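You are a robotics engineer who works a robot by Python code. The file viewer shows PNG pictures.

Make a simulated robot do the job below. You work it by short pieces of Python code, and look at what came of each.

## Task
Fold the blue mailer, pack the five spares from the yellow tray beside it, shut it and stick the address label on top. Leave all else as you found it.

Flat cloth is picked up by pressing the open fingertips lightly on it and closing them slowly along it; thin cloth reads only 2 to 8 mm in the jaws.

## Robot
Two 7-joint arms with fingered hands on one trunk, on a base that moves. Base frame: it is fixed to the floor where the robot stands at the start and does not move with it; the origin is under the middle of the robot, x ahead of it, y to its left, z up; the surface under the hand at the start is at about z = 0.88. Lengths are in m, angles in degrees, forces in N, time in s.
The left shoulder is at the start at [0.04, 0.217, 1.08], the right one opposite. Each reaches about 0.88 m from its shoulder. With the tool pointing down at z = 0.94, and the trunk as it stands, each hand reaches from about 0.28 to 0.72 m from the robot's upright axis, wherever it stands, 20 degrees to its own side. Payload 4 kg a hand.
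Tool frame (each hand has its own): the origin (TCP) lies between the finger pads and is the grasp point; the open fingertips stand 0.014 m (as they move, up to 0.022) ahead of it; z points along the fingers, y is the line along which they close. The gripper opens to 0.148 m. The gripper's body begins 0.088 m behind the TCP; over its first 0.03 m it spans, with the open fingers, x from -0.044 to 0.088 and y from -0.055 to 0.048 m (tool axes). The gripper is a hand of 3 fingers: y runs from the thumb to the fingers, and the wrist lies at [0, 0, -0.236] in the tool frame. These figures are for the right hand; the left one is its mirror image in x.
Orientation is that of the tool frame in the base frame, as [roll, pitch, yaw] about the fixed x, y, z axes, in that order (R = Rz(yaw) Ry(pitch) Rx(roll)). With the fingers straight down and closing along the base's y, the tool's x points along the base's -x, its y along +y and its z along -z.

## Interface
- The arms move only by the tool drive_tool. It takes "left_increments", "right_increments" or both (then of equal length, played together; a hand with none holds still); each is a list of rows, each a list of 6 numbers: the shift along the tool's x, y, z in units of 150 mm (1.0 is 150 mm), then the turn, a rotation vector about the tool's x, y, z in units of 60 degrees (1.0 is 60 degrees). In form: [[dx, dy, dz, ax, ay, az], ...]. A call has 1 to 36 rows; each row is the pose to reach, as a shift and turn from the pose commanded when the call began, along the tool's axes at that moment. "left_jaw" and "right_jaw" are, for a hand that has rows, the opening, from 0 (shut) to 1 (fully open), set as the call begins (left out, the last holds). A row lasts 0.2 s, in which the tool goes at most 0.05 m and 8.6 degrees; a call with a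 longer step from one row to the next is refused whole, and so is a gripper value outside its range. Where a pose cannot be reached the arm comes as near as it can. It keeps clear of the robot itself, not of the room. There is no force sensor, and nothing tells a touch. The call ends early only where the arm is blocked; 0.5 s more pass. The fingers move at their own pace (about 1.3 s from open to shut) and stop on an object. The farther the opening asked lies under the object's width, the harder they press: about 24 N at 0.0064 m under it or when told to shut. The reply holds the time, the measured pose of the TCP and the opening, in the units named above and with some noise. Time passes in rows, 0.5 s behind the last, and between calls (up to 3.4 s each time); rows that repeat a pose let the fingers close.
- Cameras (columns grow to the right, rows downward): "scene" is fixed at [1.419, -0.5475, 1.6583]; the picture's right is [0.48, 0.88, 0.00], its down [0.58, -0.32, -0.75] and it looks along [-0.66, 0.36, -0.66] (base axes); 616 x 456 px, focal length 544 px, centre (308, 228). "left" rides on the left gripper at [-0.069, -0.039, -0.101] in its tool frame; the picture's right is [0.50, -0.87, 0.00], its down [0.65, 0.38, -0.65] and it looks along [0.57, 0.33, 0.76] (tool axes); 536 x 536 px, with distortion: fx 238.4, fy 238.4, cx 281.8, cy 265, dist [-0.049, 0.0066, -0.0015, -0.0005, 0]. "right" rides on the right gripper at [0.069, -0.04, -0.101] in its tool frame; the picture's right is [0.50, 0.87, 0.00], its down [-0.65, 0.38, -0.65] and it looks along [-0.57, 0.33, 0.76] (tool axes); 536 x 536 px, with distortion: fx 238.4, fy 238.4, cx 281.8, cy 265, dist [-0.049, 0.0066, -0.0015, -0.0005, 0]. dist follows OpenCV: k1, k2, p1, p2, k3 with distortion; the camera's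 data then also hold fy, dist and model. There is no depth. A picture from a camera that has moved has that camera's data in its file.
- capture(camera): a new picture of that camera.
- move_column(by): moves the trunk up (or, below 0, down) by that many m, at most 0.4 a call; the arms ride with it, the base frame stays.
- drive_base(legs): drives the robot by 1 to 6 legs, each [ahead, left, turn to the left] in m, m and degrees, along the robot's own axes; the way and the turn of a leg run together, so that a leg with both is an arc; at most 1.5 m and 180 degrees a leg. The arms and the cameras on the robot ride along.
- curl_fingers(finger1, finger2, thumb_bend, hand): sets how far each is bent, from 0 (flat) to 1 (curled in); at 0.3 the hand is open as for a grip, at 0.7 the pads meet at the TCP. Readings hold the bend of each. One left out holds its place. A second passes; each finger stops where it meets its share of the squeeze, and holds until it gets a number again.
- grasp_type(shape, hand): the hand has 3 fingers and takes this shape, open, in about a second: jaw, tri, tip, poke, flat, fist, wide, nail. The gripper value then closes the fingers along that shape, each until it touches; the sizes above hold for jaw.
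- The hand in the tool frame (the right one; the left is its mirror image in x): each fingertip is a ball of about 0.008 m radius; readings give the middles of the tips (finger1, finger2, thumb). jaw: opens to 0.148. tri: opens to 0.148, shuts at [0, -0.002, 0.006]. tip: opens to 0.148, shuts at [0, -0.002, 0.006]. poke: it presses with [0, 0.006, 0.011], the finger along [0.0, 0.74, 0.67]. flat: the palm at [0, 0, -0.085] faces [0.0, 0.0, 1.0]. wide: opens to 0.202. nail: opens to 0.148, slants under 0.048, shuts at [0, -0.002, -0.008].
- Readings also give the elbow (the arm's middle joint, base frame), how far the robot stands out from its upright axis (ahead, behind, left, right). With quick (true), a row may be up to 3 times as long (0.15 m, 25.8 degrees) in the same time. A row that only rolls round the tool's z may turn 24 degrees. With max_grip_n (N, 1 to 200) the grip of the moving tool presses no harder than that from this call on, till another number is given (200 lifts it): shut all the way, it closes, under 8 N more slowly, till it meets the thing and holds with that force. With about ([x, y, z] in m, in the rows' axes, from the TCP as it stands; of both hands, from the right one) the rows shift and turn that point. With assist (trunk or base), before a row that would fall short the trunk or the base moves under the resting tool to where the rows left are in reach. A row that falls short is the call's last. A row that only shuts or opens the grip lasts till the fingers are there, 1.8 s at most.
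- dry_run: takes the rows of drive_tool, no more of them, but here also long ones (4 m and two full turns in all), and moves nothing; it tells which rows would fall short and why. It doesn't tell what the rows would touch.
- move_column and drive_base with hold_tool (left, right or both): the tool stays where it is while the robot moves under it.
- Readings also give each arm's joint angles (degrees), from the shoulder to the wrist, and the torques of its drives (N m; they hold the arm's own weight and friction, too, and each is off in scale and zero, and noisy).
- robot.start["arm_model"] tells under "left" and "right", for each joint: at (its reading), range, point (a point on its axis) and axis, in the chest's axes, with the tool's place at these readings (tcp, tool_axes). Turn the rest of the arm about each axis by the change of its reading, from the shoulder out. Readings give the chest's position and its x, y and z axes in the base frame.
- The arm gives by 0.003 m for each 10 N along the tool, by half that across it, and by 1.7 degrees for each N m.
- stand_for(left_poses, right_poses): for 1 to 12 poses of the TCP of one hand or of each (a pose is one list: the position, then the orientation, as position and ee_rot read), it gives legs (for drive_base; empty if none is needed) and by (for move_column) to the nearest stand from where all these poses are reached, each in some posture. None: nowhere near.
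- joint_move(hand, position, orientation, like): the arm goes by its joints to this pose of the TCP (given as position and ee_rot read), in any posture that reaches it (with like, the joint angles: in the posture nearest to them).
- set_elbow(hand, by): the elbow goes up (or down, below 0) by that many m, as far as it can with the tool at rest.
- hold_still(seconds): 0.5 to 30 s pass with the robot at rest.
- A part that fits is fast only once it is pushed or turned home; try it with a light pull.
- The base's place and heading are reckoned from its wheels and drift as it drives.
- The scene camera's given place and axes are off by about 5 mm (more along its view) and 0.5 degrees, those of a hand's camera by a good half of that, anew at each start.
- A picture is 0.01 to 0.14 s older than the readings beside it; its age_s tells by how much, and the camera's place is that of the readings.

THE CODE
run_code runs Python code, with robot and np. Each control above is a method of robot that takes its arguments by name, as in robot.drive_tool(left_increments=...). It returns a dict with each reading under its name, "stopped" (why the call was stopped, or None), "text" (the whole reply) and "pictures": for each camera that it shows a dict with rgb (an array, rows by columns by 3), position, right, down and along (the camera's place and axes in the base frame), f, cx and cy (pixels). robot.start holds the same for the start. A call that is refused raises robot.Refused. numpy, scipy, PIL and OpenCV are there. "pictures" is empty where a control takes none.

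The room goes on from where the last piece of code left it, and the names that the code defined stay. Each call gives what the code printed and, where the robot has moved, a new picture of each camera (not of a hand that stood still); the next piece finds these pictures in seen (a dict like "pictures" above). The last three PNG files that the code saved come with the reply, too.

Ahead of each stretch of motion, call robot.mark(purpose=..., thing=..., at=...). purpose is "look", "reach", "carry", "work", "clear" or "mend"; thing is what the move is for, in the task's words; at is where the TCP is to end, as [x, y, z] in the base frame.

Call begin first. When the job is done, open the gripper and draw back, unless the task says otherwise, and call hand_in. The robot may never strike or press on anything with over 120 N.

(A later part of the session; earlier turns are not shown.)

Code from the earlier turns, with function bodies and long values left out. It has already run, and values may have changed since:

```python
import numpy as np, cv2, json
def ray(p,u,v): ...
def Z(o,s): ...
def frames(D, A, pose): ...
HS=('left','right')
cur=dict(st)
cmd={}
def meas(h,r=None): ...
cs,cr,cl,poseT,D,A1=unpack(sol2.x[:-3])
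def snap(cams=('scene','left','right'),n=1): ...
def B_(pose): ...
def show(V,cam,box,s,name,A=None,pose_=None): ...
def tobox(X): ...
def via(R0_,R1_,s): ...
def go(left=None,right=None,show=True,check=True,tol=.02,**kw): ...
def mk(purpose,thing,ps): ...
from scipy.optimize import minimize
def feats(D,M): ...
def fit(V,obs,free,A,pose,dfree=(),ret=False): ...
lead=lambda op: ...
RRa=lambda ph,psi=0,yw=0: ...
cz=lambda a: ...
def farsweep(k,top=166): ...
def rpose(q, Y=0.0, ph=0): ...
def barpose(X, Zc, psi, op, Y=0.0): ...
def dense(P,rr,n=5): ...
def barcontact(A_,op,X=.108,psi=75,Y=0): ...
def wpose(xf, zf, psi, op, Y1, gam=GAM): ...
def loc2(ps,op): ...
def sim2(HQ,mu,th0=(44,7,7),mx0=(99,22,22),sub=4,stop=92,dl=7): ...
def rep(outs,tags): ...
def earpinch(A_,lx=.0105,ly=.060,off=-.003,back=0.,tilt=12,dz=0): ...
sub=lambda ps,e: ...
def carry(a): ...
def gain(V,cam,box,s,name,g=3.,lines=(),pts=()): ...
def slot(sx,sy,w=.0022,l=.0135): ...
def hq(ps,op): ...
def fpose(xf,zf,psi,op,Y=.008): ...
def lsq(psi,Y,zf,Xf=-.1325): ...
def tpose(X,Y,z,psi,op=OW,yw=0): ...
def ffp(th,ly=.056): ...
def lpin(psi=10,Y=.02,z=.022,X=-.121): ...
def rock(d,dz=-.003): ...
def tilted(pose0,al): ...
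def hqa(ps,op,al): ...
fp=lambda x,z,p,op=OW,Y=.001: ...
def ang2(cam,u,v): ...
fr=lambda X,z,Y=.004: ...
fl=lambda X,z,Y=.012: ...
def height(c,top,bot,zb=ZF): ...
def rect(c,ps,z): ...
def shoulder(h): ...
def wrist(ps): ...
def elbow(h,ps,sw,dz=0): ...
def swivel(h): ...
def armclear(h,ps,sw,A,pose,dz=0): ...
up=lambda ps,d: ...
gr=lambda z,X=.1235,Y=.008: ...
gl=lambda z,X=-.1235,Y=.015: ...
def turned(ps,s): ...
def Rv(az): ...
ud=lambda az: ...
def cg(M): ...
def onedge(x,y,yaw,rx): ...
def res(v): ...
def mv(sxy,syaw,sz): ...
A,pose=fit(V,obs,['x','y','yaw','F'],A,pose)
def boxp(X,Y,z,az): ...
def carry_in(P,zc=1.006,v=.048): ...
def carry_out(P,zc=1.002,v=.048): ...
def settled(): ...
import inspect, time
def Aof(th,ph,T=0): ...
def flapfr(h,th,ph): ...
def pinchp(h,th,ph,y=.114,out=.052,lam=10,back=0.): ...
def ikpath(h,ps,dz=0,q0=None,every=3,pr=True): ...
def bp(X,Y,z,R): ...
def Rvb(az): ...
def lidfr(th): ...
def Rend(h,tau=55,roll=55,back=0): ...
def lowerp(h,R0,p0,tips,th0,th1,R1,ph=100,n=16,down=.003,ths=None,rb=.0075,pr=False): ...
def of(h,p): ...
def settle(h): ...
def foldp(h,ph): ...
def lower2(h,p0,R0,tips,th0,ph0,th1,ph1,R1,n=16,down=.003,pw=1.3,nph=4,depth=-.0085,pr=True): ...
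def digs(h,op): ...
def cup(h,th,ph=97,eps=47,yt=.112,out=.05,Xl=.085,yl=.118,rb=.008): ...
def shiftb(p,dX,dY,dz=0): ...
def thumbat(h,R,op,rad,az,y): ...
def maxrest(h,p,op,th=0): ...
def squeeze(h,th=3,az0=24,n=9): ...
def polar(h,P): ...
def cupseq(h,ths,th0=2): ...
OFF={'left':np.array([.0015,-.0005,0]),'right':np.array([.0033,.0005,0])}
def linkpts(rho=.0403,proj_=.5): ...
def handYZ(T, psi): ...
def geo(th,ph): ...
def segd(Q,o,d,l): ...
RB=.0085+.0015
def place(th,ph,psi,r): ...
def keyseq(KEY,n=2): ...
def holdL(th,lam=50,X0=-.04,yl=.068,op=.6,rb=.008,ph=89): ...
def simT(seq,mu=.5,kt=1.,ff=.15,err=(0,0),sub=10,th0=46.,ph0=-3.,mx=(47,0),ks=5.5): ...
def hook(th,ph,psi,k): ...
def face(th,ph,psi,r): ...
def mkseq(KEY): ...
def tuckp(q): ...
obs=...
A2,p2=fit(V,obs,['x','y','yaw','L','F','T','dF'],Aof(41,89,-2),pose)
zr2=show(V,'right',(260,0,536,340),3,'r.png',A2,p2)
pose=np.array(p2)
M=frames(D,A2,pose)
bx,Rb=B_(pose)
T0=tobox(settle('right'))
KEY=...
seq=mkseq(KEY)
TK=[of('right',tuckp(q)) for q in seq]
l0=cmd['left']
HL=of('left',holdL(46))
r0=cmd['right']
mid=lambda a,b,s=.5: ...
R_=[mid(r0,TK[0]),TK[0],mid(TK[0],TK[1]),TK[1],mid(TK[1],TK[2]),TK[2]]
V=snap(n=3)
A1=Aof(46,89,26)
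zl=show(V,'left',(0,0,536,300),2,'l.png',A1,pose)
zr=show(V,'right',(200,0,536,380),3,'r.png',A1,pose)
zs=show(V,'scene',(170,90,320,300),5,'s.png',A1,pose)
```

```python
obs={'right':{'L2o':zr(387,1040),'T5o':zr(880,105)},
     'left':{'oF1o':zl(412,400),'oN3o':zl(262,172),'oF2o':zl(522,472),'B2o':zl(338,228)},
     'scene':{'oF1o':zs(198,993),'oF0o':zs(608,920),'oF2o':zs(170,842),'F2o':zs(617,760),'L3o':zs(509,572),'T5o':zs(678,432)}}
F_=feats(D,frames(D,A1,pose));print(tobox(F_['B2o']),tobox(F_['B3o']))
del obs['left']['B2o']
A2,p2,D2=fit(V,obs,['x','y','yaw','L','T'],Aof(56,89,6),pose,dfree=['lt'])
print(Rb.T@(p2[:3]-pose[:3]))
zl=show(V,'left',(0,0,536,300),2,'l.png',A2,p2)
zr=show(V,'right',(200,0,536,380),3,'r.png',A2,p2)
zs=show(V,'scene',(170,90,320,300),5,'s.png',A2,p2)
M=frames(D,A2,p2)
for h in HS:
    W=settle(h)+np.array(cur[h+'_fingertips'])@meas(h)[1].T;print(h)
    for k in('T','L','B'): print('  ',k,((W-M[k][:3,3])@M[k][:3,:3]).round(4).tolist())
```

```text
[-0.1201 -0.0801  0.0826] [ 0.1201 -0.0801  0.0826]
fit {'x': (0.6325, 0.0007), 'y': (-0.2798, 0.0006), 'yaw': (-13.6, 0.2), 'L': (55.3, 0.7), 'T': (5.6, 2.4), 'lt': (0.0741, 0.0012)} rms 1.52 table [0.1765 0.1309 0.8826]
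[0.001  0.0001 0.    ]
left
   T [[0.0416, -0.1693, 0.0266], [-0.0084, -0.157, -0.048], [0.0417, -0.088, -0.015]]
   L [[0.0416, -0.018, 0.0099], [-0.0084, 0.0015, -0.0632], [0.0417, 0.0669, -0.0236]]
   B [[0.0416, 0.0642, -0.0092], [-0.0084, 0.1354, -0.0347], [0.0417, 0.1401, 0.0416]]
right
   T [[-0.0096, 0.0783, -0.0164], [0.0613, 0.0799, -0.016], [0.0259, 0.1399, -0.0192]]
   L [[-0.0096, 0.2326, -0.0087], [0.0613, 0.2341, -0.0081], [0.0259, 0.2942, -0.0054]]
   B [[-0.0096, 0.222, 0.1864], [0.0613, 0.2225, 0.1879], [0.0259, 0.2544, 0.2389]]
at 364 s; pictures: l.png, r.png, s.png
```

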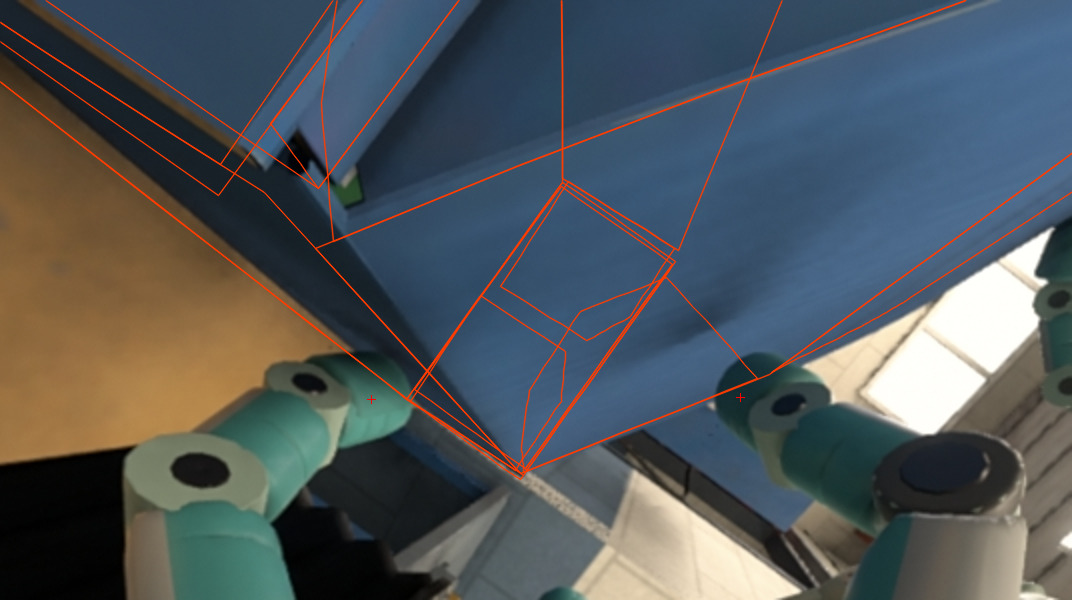

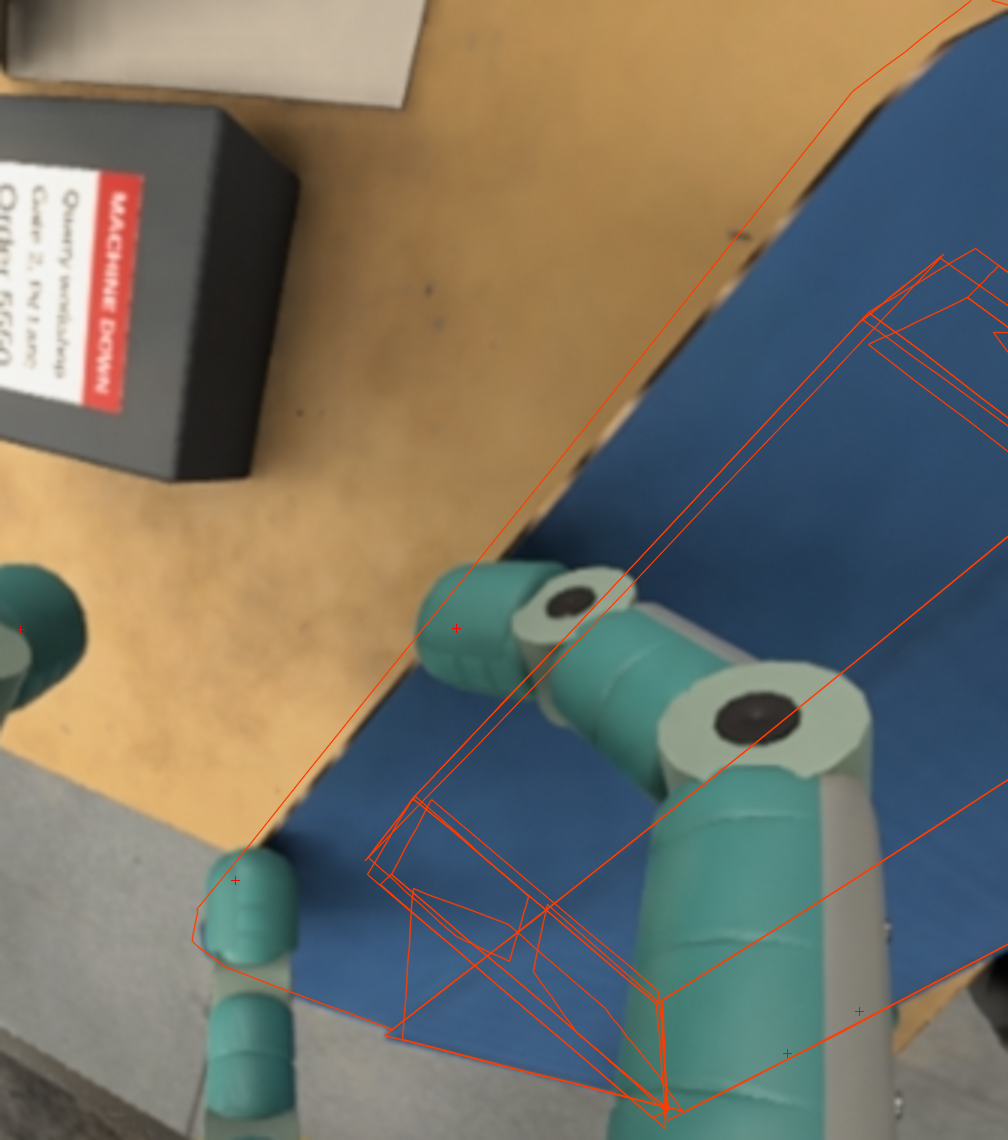

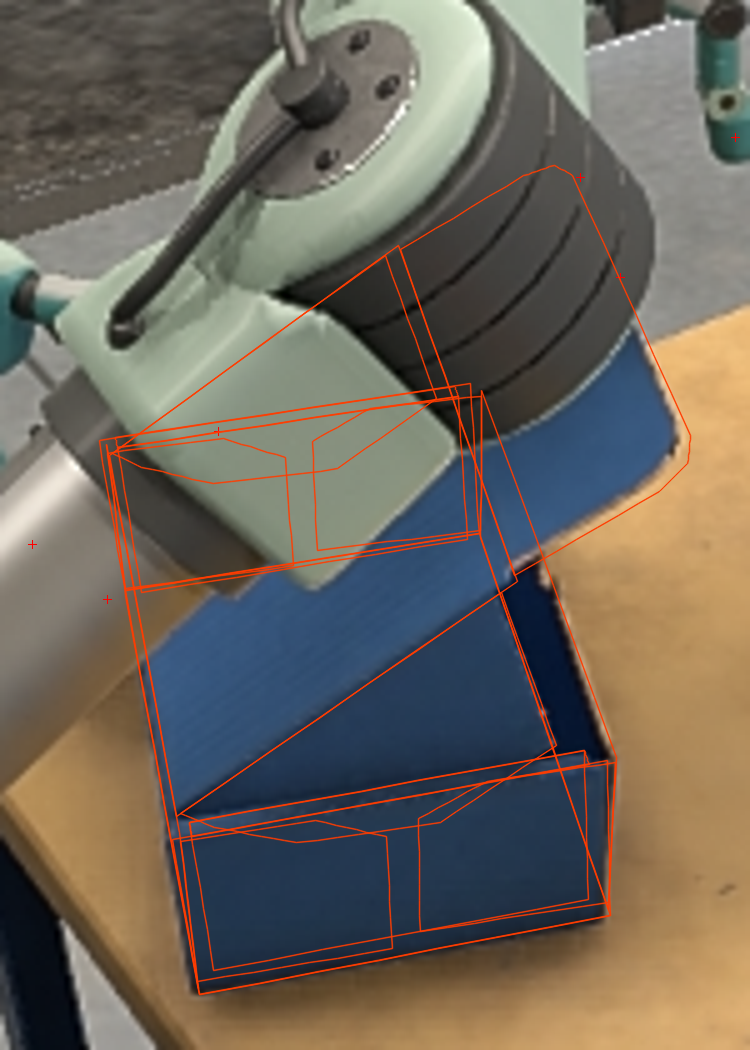

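```python
V=snap(n=8)
zs=gain(V,'scene',(200,150,312,260),10,'s.png',1.3)
zl=gain(V,'left',(250,60,536,260),4,'l.png',1.2)
zr=gain(V,'right',(250,270,430,380),6,'r.png',1.3)
```

```text
at 364 s; pictures: s.png, l.png, r.png
```

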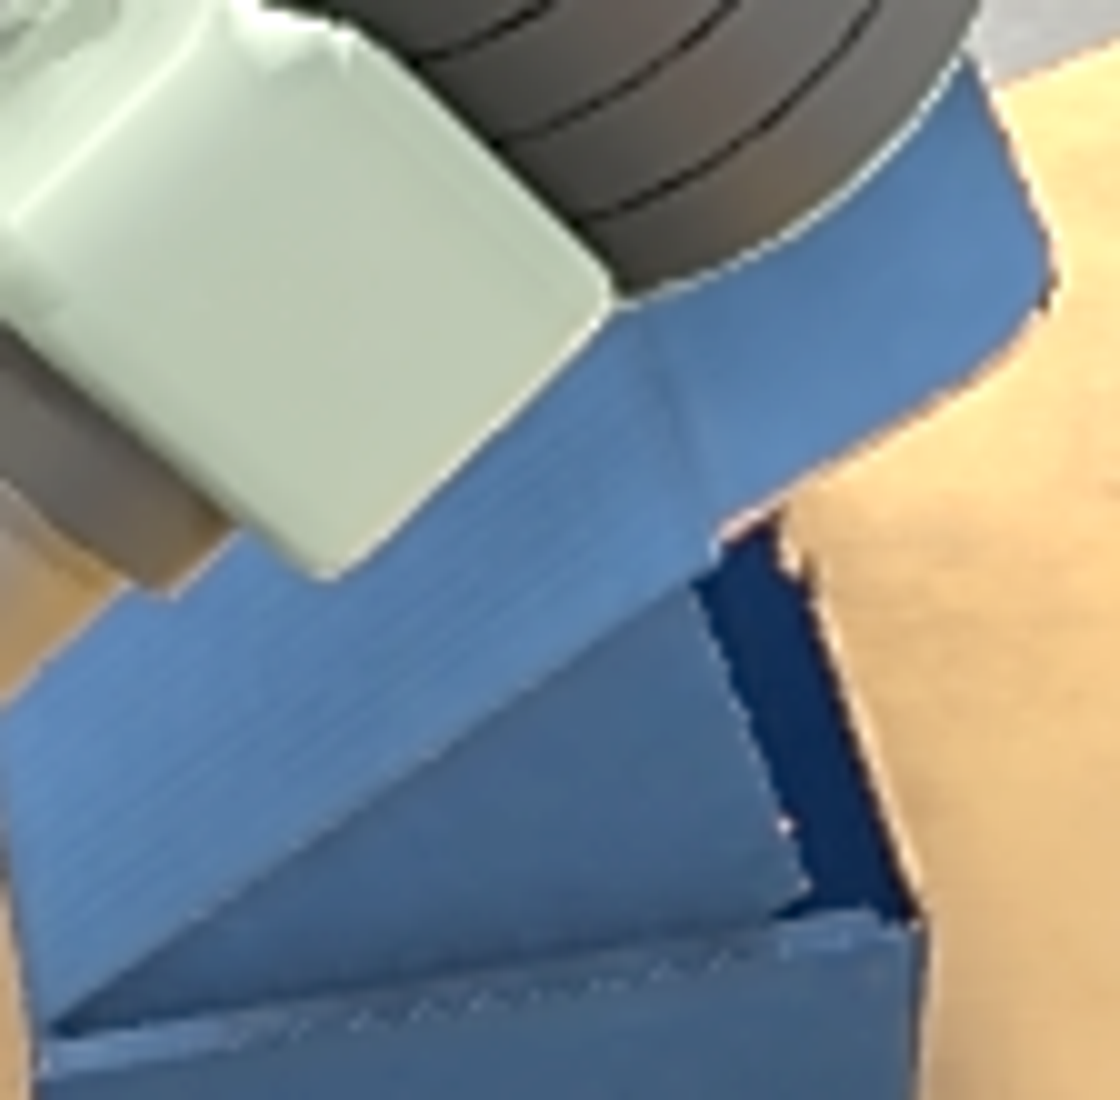

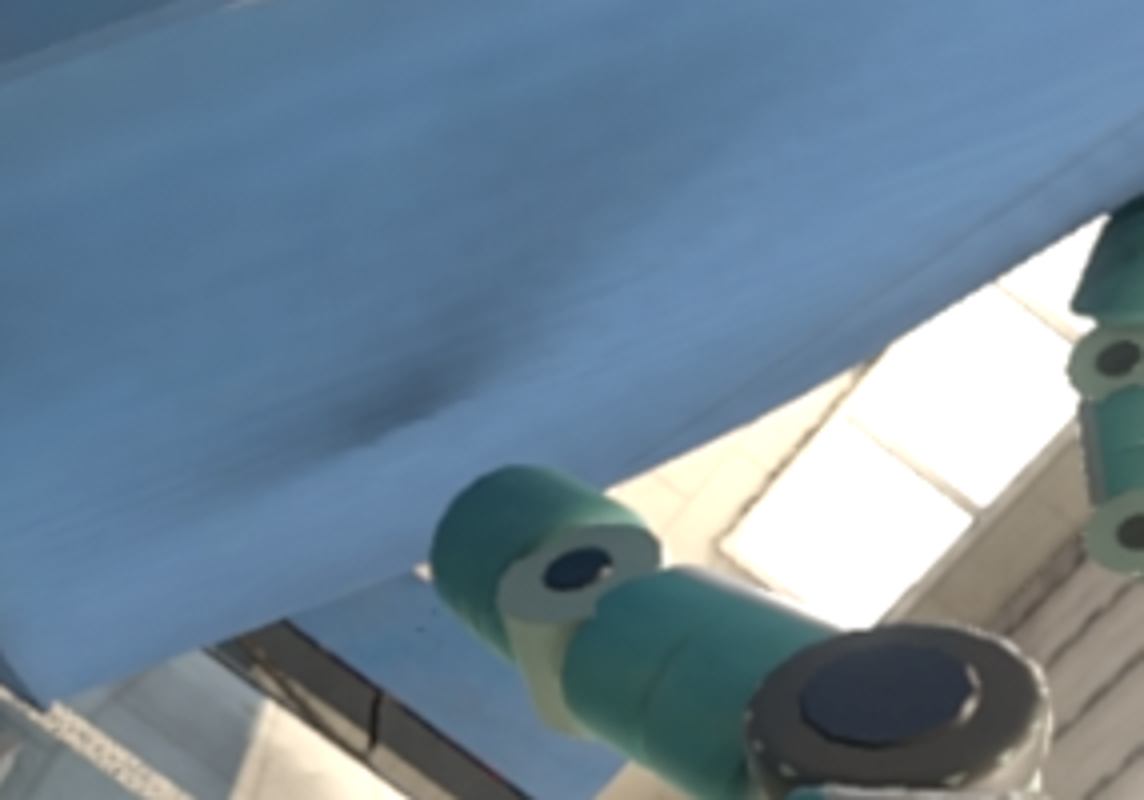

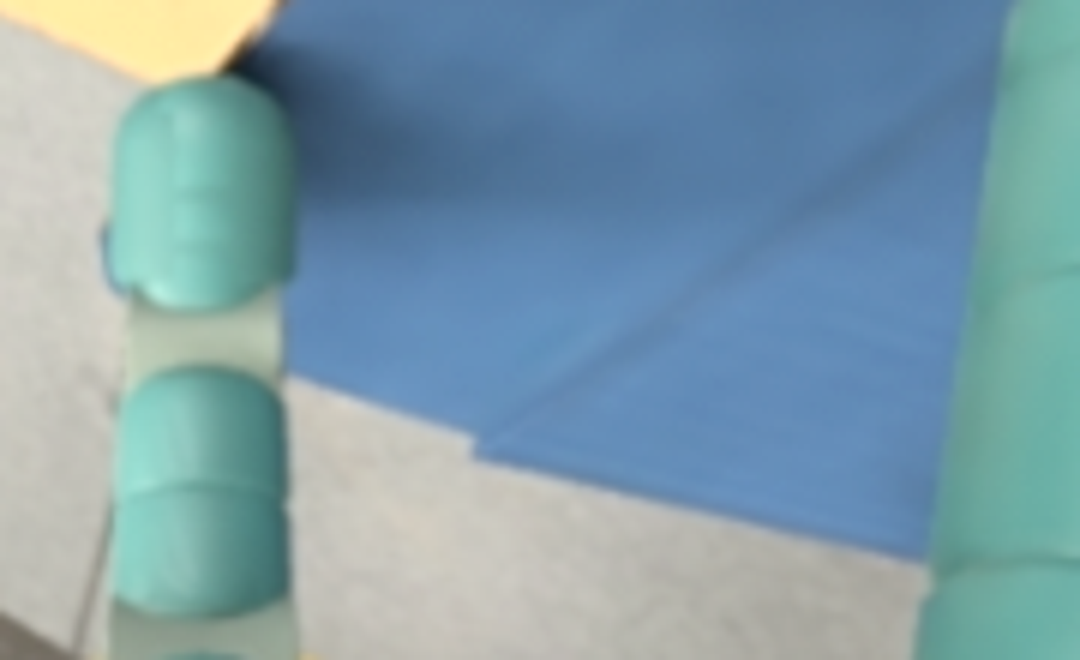

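```python
pose=np.array(p2);bx,Rb=B_(pose);YAW=pose[3]
def onX(c,px,X):
    d=Rb.T@ray(c,*px);o=tobox(c['position']);return (o+d*(X-o[0])/d[0])[1:]
def ang(c,a,b,X,nm):
    P,Q=onX(c,a,X),onX(c,b,X);print(nm,P.round(4),Q.round(4),'angle',np.degrees(np.arctan2(*(Q-P))).round(1))
ang(V['scene'],zs(55,1020),zs(690,580),.1125,'scene lid');ang(V['scene'],zs(722,528),zs(960,385),.108,'scene tuck')
ang(V['right'],zr(922,563),zr(472,458),-.113,'right lid');ang(V['right'],zr(470,432),zr(292,375),-.108,'right tuck')
ang(V['left'],zl(48,705),zl(415,568),.1116,'left lid');ang(V['left'],zl(660,466),zl(868,360),.108,'left tuck')
# lines along X: each camera gives a ray in the Y-Z plane
def yzray(c,px):
    d=Rb.T@ray(c,*px);return tobox(c['position'])[1:],d[1:]/np.linalg.norm(d[1:])
def inter(*rs):
    Am=np.array([[d[1],-d[0]] for o,d in rs]);b=np.array([d[1]*o[0]-d[0]*o[1] for o,d in rs]);x=np.linalg.lstsq(Am,b,rcond=None)[0];return x.round(4),(Am@x-b).round(4)
Zr3=Z((200,0),3)
print('edge',inter(yzray(V['right'],Zr3(535,532)),yzray(V['right'],Zr3(285,828)),yzray(V['left'],zl(1108,215)),yzray(V['left'],zl(995,281)),yzray(V['scene'],zs(995,120))))
print('crease',inter(yzray(V['right'],zr(780,225)),yzray(V['left'],zl(1000,215)),yzray(V['scene'],zs(690,430))))
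print([tobox(settle('right')+meas('right')[1]@d).round(4) for d in np.array(cur['right_fingertips'])])
```

```text
Traceback (most recent call last):
  File "code239", line 6, in <module>
    ang(V['scene'],zs(55,1020),zs(690,580),.1125,'scene lid');ang(V['scene'],zs(722,528),zs(960,385),.108,'scene tuck')
    ~~~^^^^^^^^^^^^^^^^^^^^^^^^^^^^^^^^^^^^^^^^^^^^^^^^^^^^^^
  File "code239", line 5, in ang
    P,Q=onX(c,a,X),onX(c,b,X);print(nm,P.round(4),Q.round(4),'angle',np.degrees(np.arctan2(*(Q-P))).round(1))
        ~~~^^^^^^^
  File "code239", line 3, in onX
    d=Rb.T@ray(c,*px);o=tobox(c['position']);return (o+d*(X-o[0])/d[0])[1:]
      ~~~~^~~~~~~~~~~
ValueError: matmul: Input operand 1 has a mismatch in its core dimension 0, with gufunc signature (n?,k),(k,m?)->(n?,m?) (size 2 is different from 3)
at 364 s; pictures: none, as the robot has not moved
```

```python
def onX(c,px,X):
    o,d=ray(c,*px);d=Rb.T@d;o=tobox(o);return (o+d*(X-o[0])/d[0])[1:]
def yzray(c,px):
    o,d=ray(c,*px);d=Rb.T@d;return tobox(o)[1:],d[1:]/np.linalg.norm(d[1:])
def inter(*rs):
    Am=np.array([[d[1],-d[0]] for o,d in rs]);b=np.array([d[1]*o[0]-d[0]*o[1] for o,d in rs]);x=np.linalg.lstsq(Am,b,rcond=None)[0];return x.round(4),(Am@x-b).round(4)
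ang(V['scene'],zs(55,1020),zs(690,580),.1125,'scene lid');ang(V['scene'],zs(722,528),zs(960,385),.108,'scene tuck')
ang(V['right'],zr(922,563),zr(472,458),-.113,'right lid');ang(V['right'],zr(470,432),zr(292,375),-.108,'right tuck')
ang(V['left'],zl(48,705),zl(415,568),.1116,'left lid');ang(V['left'],zl(660,466),zl(868,360),.108,'left tuck')
Zr3=Z((200,0),3)
print('edge',inter(yzray(V['right'],Zr3(535,532)),yzray(V['right'],Zr3(285,828)),yzray(V['left'],zl(1108,215)),yzray(V['left'],zl(995,281)),yzray(V['scene'],zs(995,120))))
print('crease',inter(yzray(V['right'],zr(780,225)),yzray(V['left'],zl(1000,215)),yzray(V['scene'],zs(690,430))))
print([tobox(settle('right')+meas('right')[1]@d).round(4) for d in np.array(cur['right_fingertips'])])
```

```text
scene lid [-0.0765  0.0861] [0.0436 0.1635] angle 57.2
scene tuck [0.0505 0.1702] [0.0937 0.1932] angle 61.9
right lid [-0.0403  0.1042] [0.0502 0.1647] angle 56.3
right tuck [0.0542 0.1661] [0.0824 0.1824] angle 60.0
left lid [-0.0756  0.084 ] [0.0168 0.1463] angle 56.0
left tuck [0.0806 0.1862] [0.1429 0.2185] angle 62.6
edge (array([0.1155, 0.2063]), array([ 0.0001,  0.0005,  0.0003, -0.0001, -0.0005]))
crease (array([0.0513, 0.17  ]), array([ 0.0004,  0.0002, -0.0003]))
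[array([0.0096, 0.114 , 0.2154]), array([-0.0613,  0.1156,  0.2158]), array([-0.0259,  0.1676,  0.2459])]
at 364 s; pictures: none, as the robot has not moved
```

```python
H0=np.array([-0.0745,0.0826]);LT=.0738;D['lt']=.074
def geo(th,ph):
    d1=np.array([np.sin(th),np.cos(th)]);d2=np.array([np.sin(th+ph),np.cos(th+ph)]);n1=np.array([-d1[1],d1[0]]);n2=np.array([-d2[1],d2[0]])
    J=H0+.153*d1;return (H0+.0015*n1,d1,.153),(J+.0015*n2,d2,LT-.0015)
def simT(seq,mu=.5,kt=1.,ff=.03,kl=.8,err=(0,0),sub=10,th0=56.3,ph0=4.5,mx=(58,0),ks=5.5,kc=1000.,r0=-2):
    K=np.array([.0056*kl,.0053*kt])*57.3;x=np.radians([th0,ph0]);mxx=np.radians(mx).astype(float);out=[];anch=[];FT=np.array([[.0865,.0795]])
    for a,b in zip([seq[0]]+seq[:-1],seq):
        for s in np.linspace(0,1,sub+1)[1:]:
            q=np.array(a)*(1-s)+np.array(b)*s;Q=handYZ(q[:2]+err,q[2]);x0=.5*np.maximum(0,mxx-np.radians(22))+[0,np.radians(r0)];xp=x.copy();stop=np.radians(q[3])
            def tang(x,j,i,nrm,ul):
                o,d,l=geo(*x)[j];return (Q[i]-(o+ul*d))@np.array([nrm[1],-nrm[0]])
            def E(x,ret=False):
                e=.5*np.sum(K*(x-x0)**2)+np.sum((K*np.radians(7)+[ff,0])*np.sqrt((x-xp)**2+1e-7))-.03*x[0]+.5*ks*max(0,stop-x[0])**2;cs=[];G=geo(*x)
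                for j in(0,1):
                    sd,u=segd(Q,*G[j]);i=np.argmin(np.abs(sd));pen=RB-sd[i]
                    if pen>0 and sd[i]>-RB:
                        e+=.5*kc*pen**2
                        if ret:
                            ul=np.clip(u[i],0,G[j][2]);v=Q[i]-(G[j][0]+ul*G[j][1]);v/=np.linalg.norm(v);cs.append((j,i,v,ul,kc*pen,tang(x,j,i,v,ul)))
                for (j,i,v,ul,N,t0) in anch: e+=mu*N*np.sqrt((tang(x,j,i,v,ul)-t0)**2+1e-9)
                o,d,l=G[1];uu=np.clip((FT[0]-o)@d,0,l);dd=np.linalg.norm(FT[0]-o-uu*d);e+=.5*5000*max(0,.003-dd)**2
                return cs if ret else e
            x=minimize(E,x,method='Nelder-Mead',options=dict(xatol=1e-4,fatol=1e-9,initial_simplex=x+np.r_[np.zeros((1,2)),np.eye(2)*.005])).x
            anch=E(x,True);mxx=np.maximum(mxx,x)
        o,d,l=geo(*x)[1];out.append((*np.degrees(x),(Q[0]-o)@d,sum(c[4] for c in anch),*(o+l*d),ks*max(0,stop-x[0])/.068))
    return np.array(out)
def hookb(th,ph,psi,k,b):
    T=hook(th,ph,psi,k);o,d,l=geo(np.radians(th),np.radians(ph))[1];u=o+l*d-H0;return T-b*u/np.linalg.norm(u)
T0=tobox(settle('right'))[1:]
seq=[np.r_[T0,29,46],np.r_[T0+[.007,-.001],26,48],np.r_[hookb(56.5,4.5,22,.005,-.001),22,50],np.r_[hookb(56.5,6,20,.006,.003),20,52],np.r_[hookb(56,11,19,.006,.006),19,52],np.r_[hookb(55,20,18,.006,.007),18,52],np.r_[hookb(54,34,17,.006,.006),17,52],np.r_[hookb(53,48,15,.006,.005),15,52],np.r_[hookb(52,62,12,.006,.004),12,52]]
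print(np.round(seq,4))
for kw in (dict(),dict(kc=2000),dict(kt=1.4),dict(err=(.002,.002)),dict(err=(-.002,-.002)),dict(err=(.002,-.002)),dict(err=(-.002,.002)),dict(mu=.3)):
    o=simT(seq,sub=15,**kw);print(kw,' th',o[:,0].round(0),' ph',o[:,1].round(0),' r ',(o[:,2]*1000).round(0),'N',o[:,3].max().round(1))
```

```text
[[ 0.1292  0.2303 29.     46.    ]
 [ 0.1362  0.2293 26.     48.    ]
 [ 0.1434  0.2208 22.     50.    ]
 [ 0.1422  0.2154 20.     52.    ]
 [ 0.1417  0.2094 19.     52.    ]
 [ 0.1429  0.2013 18.     52.    ]
 [ 0.1451  0.1877 17.     52.    ]
 [ 0.1438  0.1731 15.     52.    ]
 [ 0.139   0.1586 12.     52.    ]]
{}  th [56. 54. 54. 54. 55. 55. 58. 61. 64.]  ph [ 5.  4.  5.  5.  7. 12. 13. 13. 14.]  r  [77. 83. 85. 81. 78. 76. 72. 66. 56.] N 9.3
{'kc': 2000}  th [56. 54. 55. 55. 51. 50. 50. 50. 50.]  ph [ 5.  5.  5.  6. 21. 31. 42. 53. 65.]  r  [77. 83. 85. 81. 82. 83. 84. 85. 84.] N 9.8
{'kt': 1.4}  th [56. 54. 54. 55. 55. 57. 60. 63. 66.]  ph [4. 4. 4. 4. 5. 5. 5. 6. 6.]  r  [77. 83. 85. 81. 77. 74. 70. 63. 54.] N 9.2
{'err': (0.002, 0.002)}  th [55. 48. 48. 50. 51. 52. 54. 57. 59.]  ph [ 5.  4.  4.  4.  3.  5. 11. 11. 12.]  r  [81. 86. 86. 82. 79. 77. 75. 68. 59.] N 8.5
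{'err': (-0.002, -0.002)}  th [56. 56. 57. 57. 57. 58. 58. 61. 65.]  ph [ 5.  5.  5.  6.  9. 14. 14. 14. 14.]  r  [74. 80. 81. 78. 75. 73. 70. 63. 53.] N 9.3
{'err': (0.002, -0.002)}  th [56. 54. 54. 55. 55. 55. 58. 61. 65.]  ph [ 5.  5.  5.  5.  8. 14. 15. 15. 15.]  r  [78. 84. 85. 82. 79. 78. 74. 67. 58.] N 9.3
{'err': (-0.002, 0.002)}  th [55. 54. 54. 54. 54. 55. 57. 60. 63.]  ph [ 5.  5.  5.  5.  8. 13. 14. 14. 15.]  r  [77. 83. 84. 80. 77. 76. 72. 65. 55.] N 9.3
{'mu': 0.3}  th [56. 54. 54. 54. 54. 55. 58. 62. 65.]  ph [ 5.  4.  5.  5.  8. 10. 11. 11. 11.]  r  [77. 83. 85. 81. 78. 76. 72. 65. 55.] N 9.2
at 364 s; pictures: none, as the robot has not moved
```

```python
offR=cmd['right'][0]-settle('right');print(offR)
OFF['right']=np.array([.0035,.0012,0.0005]);XT=-.026
l0=cmd['left'];HL=shiftb(of('left',holdL(52)),0,.002,0)
R_=[of('right',tuckp(q)) for q in seq[1:5]]
go(left=[mid(l0,HL,s) for s in(.25,.5,.75,1)],right=R_)
def tuckshow(th,ph,n=3):
    global V,zl,zr,zs
    V=snap(n=n);zs=gain(V,'scene',(190,150,320,295),7,'s.png',1.3);zl=gain(V,'left',(100,0,536,260),2,'l.png',1.2);zr=gain(V,'right',(200,100,536,400),3,'r.png',1.3)
    for h in HS: print(h,'err',tobox(settle(h))-tobox(cmd[h][0]),[tobox(settle(h)+meas(h)[1]@d).round(4) for d in np.array(cur[h+'_fingertips'])])
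tuckshow(55,15)
```

```text
[0.0047 0.0018 0.0005]
left [ 0.5879 -0.3463  0.9962] [-135.1, -53.9, -32.1] err mm [-0.8  0.8 -0.1] deg [-0.3 -0.1  0.1] gap 0.0887 bend [0.46, 0.46, 0.45] 
   q [124.6, 50.0, -132.4, 139.1, -63.6, -1.0, 40.8] tau [12.11, -3.33, 5.48, -1.55, -0.24, -0.68, -0.01] elb [0.1578, -0.5281, 1.2126]
right [ 0.6411 -0.1354  1.0932] [-161.1, 0.0, -13.5] err mm [-2.9 -0.5  0.7] deg [-0.1 -0.  -0.1] gap 0.0656 bend [0.53, 0.53, 0.52] 
   q [120.4, 11.8, -96.1, 75.7, -120.3, 118.1, 44.3] tau [12.9, 2.2, 5.82, -1.57, 0.0, -0.29, 0.01] elb [0.8785, -0.324, 1.2681]
t 365.0 chest [0.6701, -0.7062, 1.0867]
left err [-0.0008  0.0006 -0.0001] [array([-0.0399, -0.0863,  0.0636]), array([ 0.0107, -0.1034,  0.1369]), array([-0.0398, -0.0272,  0.1333])]
right err [-0.0037 -0.0022  0.0012] [array([0.0079, 0.1256, 0.1994]), array([-0.0616,  0.1254,  0.1994]), array([-0.0264,  0.182 ,  0.2197])]
at 365 s; pictures: scene, right, left, s.png, l.png, r.png
```

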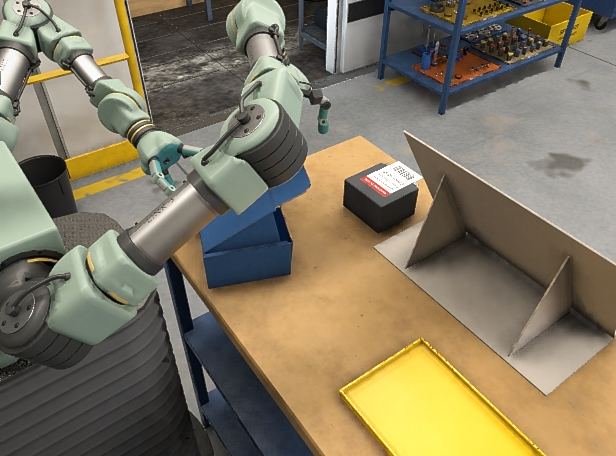

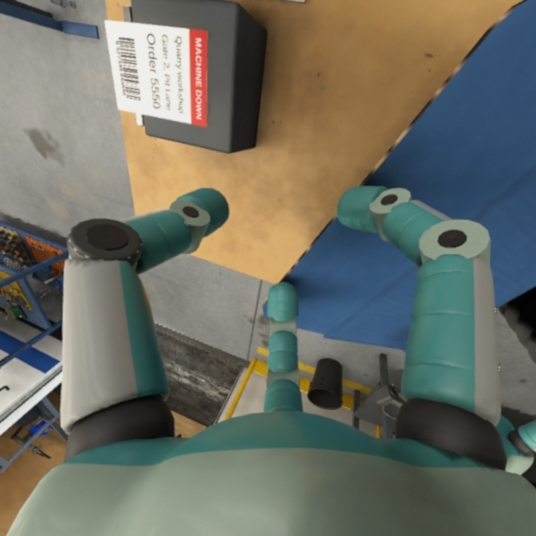

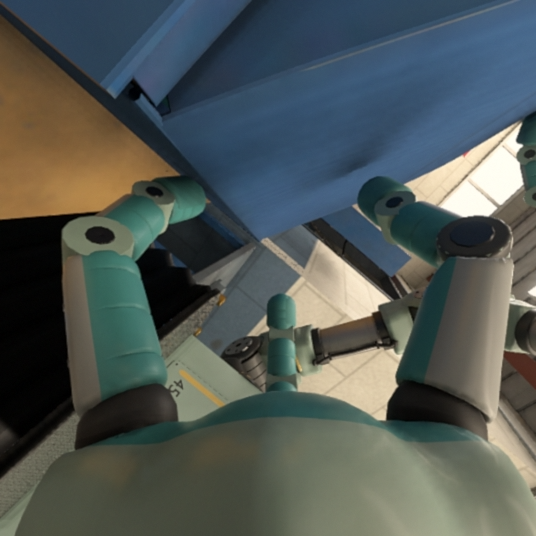

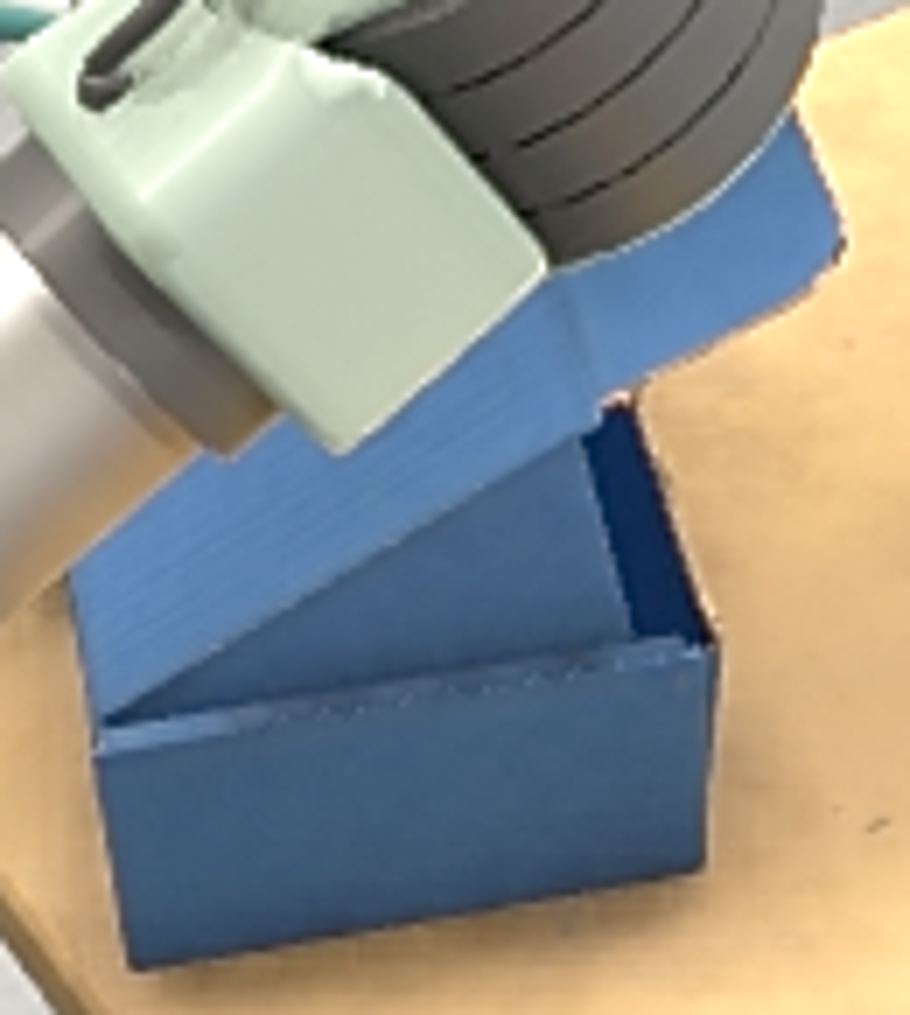

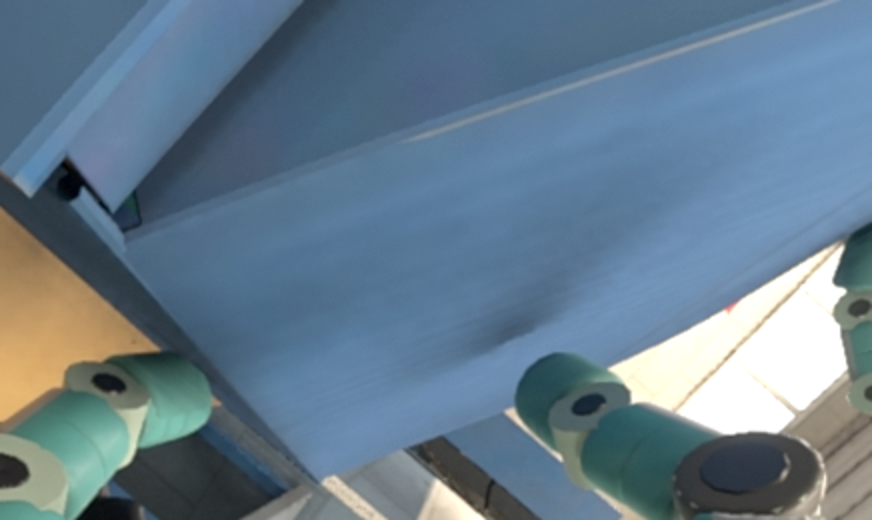

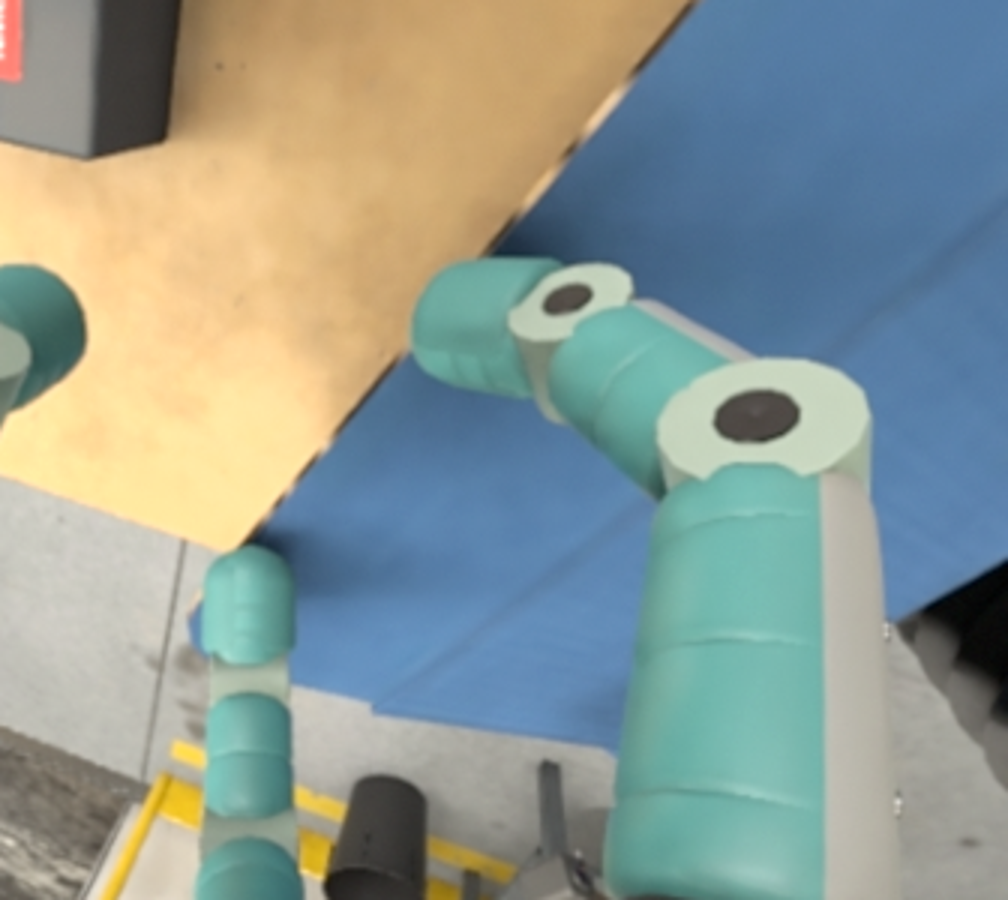

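```python
c=V['right'];Rm=meas('right')[1];p0=settle('right')
def inplane(px,angd,off):
    o,d=ray(c,*px);o=Rm.T@(o-p0);d=Rm.T@d;e=np.array([np.cos(np.radians(angd)),np.sin(np.radians(angd)),0]);n=np.array([-e[1],e[0],0]);s=np.sign(o@n)
    P=o+d*(s*off-o@n)/(d@n);return np.round([P@e,P[2]],4)
for off in (.007,.009):
    print(off,'f1 DIP',inplane(zr(567,297),30,off),'PIP',inplane(zr(757,415),30,off+.001),'thumb DIP',inplane((188.5,212),-90,off),'PIP',inplane((107,236),-90,off+.001))
print(cur['right_fingertips'])
ang(V['scene'],zs(108,718),zs(583,435),.1125,'scene lid');ang(V['scene'],zs(605,395),zs(790,300),.108,'scene tuck')
ang(V['right'],zr(615,750),zr(372,713),-.113,'right lid');ang(V['right'],zr(370,703),zr(295,685),-.108,'right tuck')
print('edge',inter(yzray(V['right'],zr(520,222)),yzray(V['right'],zr(268,525)),yzray(V['left'],zl(840,243)),yzray(V['scene'],zs(815,160))))
print('crease',inter(yzray(V['right'],zr(540,585)),yzray(V['scene'],zs(580,340))))
```

```text
0.007 f1 DIP [ 0.0559 -0.0086] PIP [ 0.063  -0.0436] thumb DIP [ 0.0474 -0.0129] PIP [ 0.063  -0.0433]
0.009 f1 DIP [ 0.0554 -0.0117] PIP [ 0.0622 -0.0456] thumb DIP [ 0.0471 -0.0158] PIP [ 0.0622 -0.0452]
[[0.0344, 0.0189, 0.0059], [-0.0351, 0.019, 0.0059], [0.0002, -0.0411, 0.005]]
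scene lid [-0.0767  0.0847] [0.0508 0.1524] angle 62.0
scene tuck [0.0578 0.1604] [0.106  0.1811] angle 66.8
right lid [-0.0558  0.0928] [0.0575 0.1549] angle 61.3
right tuck [0.0617 0.157 ] [0.0873 0.1689] angle 65.1
edge (array([0.1259, 0.1907]), array([ 0.0008,  0.0011,  0.0009, -0.0017]))
crease (array([0.0573, 0.1571]), array([-0.,  0.]))
at 365 s; pictures: none, as the robot has not moved
```

```python
def simU(seq,mu=.25,kt=1.,ff=.05,kl=.8,err=(0,0),dpsi=0,sub=8,th0=61.5,ph0=4.3,mx=(62,0),ks=5.5,kh=1200.,kc=12000.,r0=-2):
    K=np.array([.0056*kl,.0053*kt])*57.3;x=np.r_[np.radians([th0,ph0]),0,0];mxx=np.radians(mx).astype(float);out=[];anch=[];FT=np.array([.0865,.0795]);sc=np.array([1,1,.1,.1])
    for a,b in zip([seq[0]]+seq[:-1],seq):
        for s in np.linspace(0,1,sub+1)[1:]:
            q=np.array(a)*(1-s)+np.array(b)*s;Q0=handYZ(q[:2]+err,q[2]+dpsi);Q0=Q0-(Q0[0]-handYZ(q[:2]+err,q[2])[0]);Q0=np.concatenate([np.linspace(Q0[0],Q0[10],60),np.linspace(Q0[10],Q0[21],60)])
            x0=.5*np.maximum(0,mxx-np.radians(22))+[0,np.radians(r0)];xp=x.copy();stop=np.radians(q[3])
            def E(x,ret=False):
                Q=Q0+x[2:]*.1;G=geo(*x[:2]);o,d,l=G[1]
                e=.5*np.sum(K*(x[:2]-x0)**2)+np.sum((K*np.radians(7)+[ff,0])*np.sqrt((x[:2]-xp[:2])**2+1e-7))-.03*x[0]+.5*ks*max(0,stop-x[0])**2+.5*kh*np.sum((x[2:]*.1)**2);cs=[]
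                sd,u=segd(Q,o,d,l);i=np.argmin(np.abs(sd));pen=RB-sd[i]
                if pen>0 and sd[i]>-RB:
                    e+=.5*kc*pen**2
                    if ret:
                        ul=np.clip(u[i],0,l);v=Q[i]-(o+ul*d);v/=np.linalg.norm(v);t=np.array([v[1],-v[0]]);cs.append((i,t,ul,kc*pen,(Q[i]-o-ul*d)@t))
                for (i,t,ul,N,t0) in anch: e+=mu*N*np.sqrt(((Q[i]-o-ul*d)@t-t0)**2+1e-9)
                uu=np.clip((FT-o)@d,0,l);e+=.5*5000*max(0,.003-np.linalg.norm(FT-o-uu*d))**2
                return cs if ret else e
            for rep_ in range(2):
                x=minimize(E,x,method='Nelder-Mead',options=dict(xatol=2e-4,fatol=1e-9,maxfev=700,initial_simplex=x+np.r_[np.zeros((1,4)),np.eye(4)*.004])).x
            anch=E(x,True);mxx=np.maximum(mxx,x[:2])
        o,d,l=geo(*x[:2])[1];out.append((*np.degrees(x[:2]),(Q0[0]+x[2:]*.1-o)@d,sum(c[3] for c in anch),*(o+l*d)))
    return np.array(out)
T0=tobox(settle('right'))[1:]
def hk(th,ph,psi,k,b,st): return np.r_[hookb(th,ph,psi,k,b),psi,st]
seq=[np.r_[T0,19,52],np.r_[T0+[.007,.0005],14,57],hk(61,4.3,9,.003,-.0015,61),hk(60.5,4.3,6,.009,0,61),hk(60.5,4.3,6,.009,.004,59),hk(60,6.5,6,.009,.008,55),hk(58,13,5,.009,.009,51),hk(55,26,4,.009,.007,49),hk(53,42,1,.009,.005,50),hk(52,58,-5,.009,.004,52)]
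print(np.round(seq,4))
t0=time.time()
for kw in (dict(),dict(mu=.12),dict(mu=.5,kh=800),dict(dpsi=5),dict(dpsi=-5),dict(kt=1.4)):
    o=simU(seq,**kw);print(kw,' th',o[:,0].round(0),' ph',o[:,1].round(0),' r ',(o[:,2]*1000).round(0),'N',o[:,3].max().round(1),round(time.time()-t0))
```

```text
[[ 0.1415  0.2111 19.     52.    ]
 [ 0.1485  0.2116 14.     57.    ]
 [ 0.1547  0.2011  9.     61.    ]
 [ 0.156   0.1954  6.     61.    ]
 [ 0.1525  0.1935  6.     59.    ]
 [ 0.1492  0.1908  6.     55.    ]
 [ 0.1479  0.1891  5.     51.    ]
 [ 0.1485  0.1842  4.     49.    ]
 [ 0.1482  0.1703  1.     50.    ]
 [ 0.1438  0.1511 -5.     52.    ]]
{}  th [61. 57. 59. 59. 59. 59. 59. 53. 49. 50.]  ph [ 4.  4.  4.  4.  4.  4.  4. 25.  6.  6.]  r  [77. 84. 84. 83. 83. 82. 82. 86. 61. 47.] N 10.9 5
{'mu': 0.12}  th [61. 56. 59. 59. 59. 54. 51. 49. 49. 50.]  ph [4. 4. 4. 4. 4. 4. 3. 3. 3. 3.]  r  [77. 84. 84. 83. 83. 76. 69. 65. 56. 43.] N 4.5 9
{'mu': 0.5, 'kh': 800}  th [61. 57. 59. 59. 59. 59. 59. 59. 54. 52.]  ph [ 4.  4.  4.  4.  4.  4.  4.  8. 34. 53.]  r  [77. 84. 84. 83. 83. 83. 82. 83. 87. 88.] N 8.5 13
{'dpsi': 5}  th [61. 57. 59. 60. 60. 60. 60. 53. 52. 52.]  ph [ 4.  4.  4.  4.  4.  5.  5. 30. 43. 58.]  r  [77. 84. 85. 84. 84. 84. 83. 86. 87. 87.] N 12.0 20
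{'dpsi': -5}  th [61. 56. 59. 59. 59. 59. 59. 59. 49. 50.]  ph [4. 4. 4. 4. 4. 4. 4. 8. 5. 4.]  r  [77. 84. 84. 83. 81. 81. 81. 81. 59. 46.] N 10.6 25
{'kt': 1.4}  th [61. 57. 59. 59. 59. 59. 59. 59. 53. 50.]  ph [ 4.  4.  4.  4.  4.  4.  4.  7. 35. 11.]  r  [77. 84. 84. 83. 83. 82. 82. 82. 87. 54.] N 12.4 29
at 365 s; pictures: none, as the robot has not moved
```

```python
seq=[np.r_[T0,19,52],np.r_[T0+[.007,.0005],16,57],hk(61,4.3,13,.003,-.0015,61),hk(60.5,4.3,12,.010,0,61),hk(60.5,4.3,12,.010,.004,60),hk(60,7.5,12,.010,.008,57),hk(58,16,11,.010,.009,53),hk(55,30,9,.009,.007,50),hk(53,44,6,.009,.005,51),hk(52,58,2,.009,.004,52),hk(52,72,-2,.009,.004,52),hk(52,86,-6,.009,.004,52),hk(52,100,-10,.008,.004,52),hk(52,112,-13,.006,.004,52)]
t0=time.time()
for kw in (dict(),dict(mu=.12),dict(mu=.5,kh=800),dict(dpsi=5),dict(dpsi=-5),dict(kt=1.4),dict(kh=2500),dict(err=(.003,0)),dict(err=(-.003,0))):
    o=simU(seq,**kw);print(kw,' th',o[:,0].round(0),' ph',o[:,1].round(0),' r ',(o[:,2]*1000).round(0),'N',o[:,3].max().round(1),round(time.time()-t0))
```

```text
{}  th [61. 57. 59. 59. 59. 59. 54. 53. 52. 51. 51. 51. 51. 51.]  ph [  4.   4.   4.   4.   4.   5.  23.  33.  44.  57.  71.  86.  99. 111.]  r  [77. 84. 84. 85. 84. 84. 87. 88. 88. 88. 88. 87. 85. 84.] N 9.7 7
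{'mu': 0.12}  th [61. 57. 59. 59. 59. 59. 54. 52. 52. 51. 51. 51. 51. 51.]  ph [  4.   4.   4.   4.   4.   5.  23.  33.  44.  57.  72.  86.  99. 111.]  r  [77. 84. 84. 85. 84. 84. 87. 88. 88. 88. 88. 87. 85. 83.] N 9.7 14
{'mu': 0.5, 'kh': 800}  th [61. 56. 59. 59. 59. 59. 59. 57. 53. 52. 52. 51. 51. 51.]  ph [  4.   4.   4.   4.   4.   5.   7.  18.  39.  54.  69.  84.  97. 109.]  r  [77. 84. 84. 85. 84. 84. 84. 86. 88. 88. 88. 87. 86. 84.] N 8.7 19
{'dpsi': 5}  th [61. 58. 59. 60. 60. 60. 55. 53. 53. 52. 52. 52. 52. 52.]  ph [  4.   4.   4.   4.   4.   6.  26.  34.  45.  58.  72.  86. 100. 112.]  r  [77. 84. 85. 85. 85. 85. 86. 86. 86. 86. 84. 83. 81. 79.] N 10.0 24
{'dpsi': -5}  th [61. 57. 59. 59. 59. 59. 59. 53. 52. 51. 51. 51. 50. 50.]  ph [  4.   4.   4.   4.   4.   5.   7.  29.  42.  55.  70.  84.  98. 110.]  r  [77. 84. 84. 84. 83. 83. 83. 87. 88. 89. 89. 89. 87. 86.] N 10.7 30
{'kt': 1.4}  th [61. 57. 59. 59. 59. 59. 60. 60. 53. 52. 51. 51. 51. 51.]  ph [  4.   4.   4.   4.   4.   4.   6.  10.  39.  54.  69.  84.  98. 109.]  r  [77. 84. 84. 85. 84. 84. 84. 84. 88. 88. 88. 87. 86. 84.] N 14.5 35
{'kh': 2500}  th [61. 57. 59. 59. 59. 55. 52. 51. 51. 51. 51. 51. 51. 51.]  ph [  4.   4.   4.   4.   4.  20.  32.  39.  48.  60.  74.  88. 101. 113.]  r  [77. 84. 84. 84. 84. 86. 87. 87. 88. 87. 87. 86. 84. 82.] N 12.4 40
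{'err': (0.003, 0)}  th [60. 55. 59. 59. 59. 57. 53. 50. 50. 50. 50. 50. 50. 51.]  ph [4. 4. 4. 4. 4. 3. 3. 3. 3. 3. 3. 3. 3. 2.]  r  [ 80.  87.  87.  87.  85.  82.  74.  67.  59.  47.  31.  13.  -5. -19.] N 4.4 45
{'err': (-0.003, 0)}  th [61. 60. 60. 61. 61. 61. 54. 53. 53. 52. 53. 53. 53. 53.]  ph [  4.   4.   4.   5.   5.   7.  30.  37.  47.  60.  74.  88. 102. 113.]  r  [74. 81. 83. 83. 83. 83. 83. 83. 83. 82. 80. 79. 77. 75.] N 11.1 52
at 365 s; pictures: none, as the robot has not moved
```

```python
def HLp(th): return shiftb(of('left',holdL(th)),0,.002,0)
for q in seq[3:]: q[0]-=.001
R_=[of('right',tuckp(q)) for q in seq[1:5]]
mk('work','fold the tuck flap of the mailer lid',of('right',tuckp(seq[-1])))
go(left=[HLp(57),HLp(61),HLp(61.5),HLp(61.5),HLp(61)],right=[mid(cmd['right'],R_[0])]+R_)
tuckshow(60,5)
```

```text
left [ 0.5885 -0.3407  0.9927] [-146.0, -55.7, -23.2] err mm [-1.5  1.1 -1.1] deg [-0.4  0.1 -0.1] gap 0.0887 bend [0.46, 0.46, 0.45] 
   q [120.2, 50.6, -124.3, 135.8, -61.7, 9.9, 40.2] tau [12.24, -2.22, 5.36, -0.7, -0.1, -0.68, -0.07] elb [0.1555, -0.5227, 1.1973]
right [ 0.6432 -0.1265  1.0801] [-168.2, -0.1, -13.7] err mm [-3.1 -1.1  0.9] deg [-0.2  0.1  0.1] gap 0.0659 bend [0.53, 0.53, 0.52] 
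   q [118.1, 10.8, -96.9, 67.5, -116.4, 119.4, 37.4] tau [13.17, 1.76, 5.75, -1.23, 0.11, -0.08, -0.04] elb [0.8701, -0.3137, 1.2569]
t 366.7 chest [0.6702, -0.7059, 1.0867]
left err [-0.0006  0.0007  0.0003] [array([-0.0394, -0.0864,  0.063 ]), array([ 0.0108, -0.0951,  0.138 ]), array([-0.0396, -0.0198,  0.1255])]
right err [-0.0033 -0.0031  0.0004] [array([0.0089, 0.1314, 0.1872]), array([-0.0613,  0.1328,  0.1885]), array([-0.0259,  0.1915,  0.2004])]
at 367 s; pictures: scene, right, left, s.png, l.png, r.png
```

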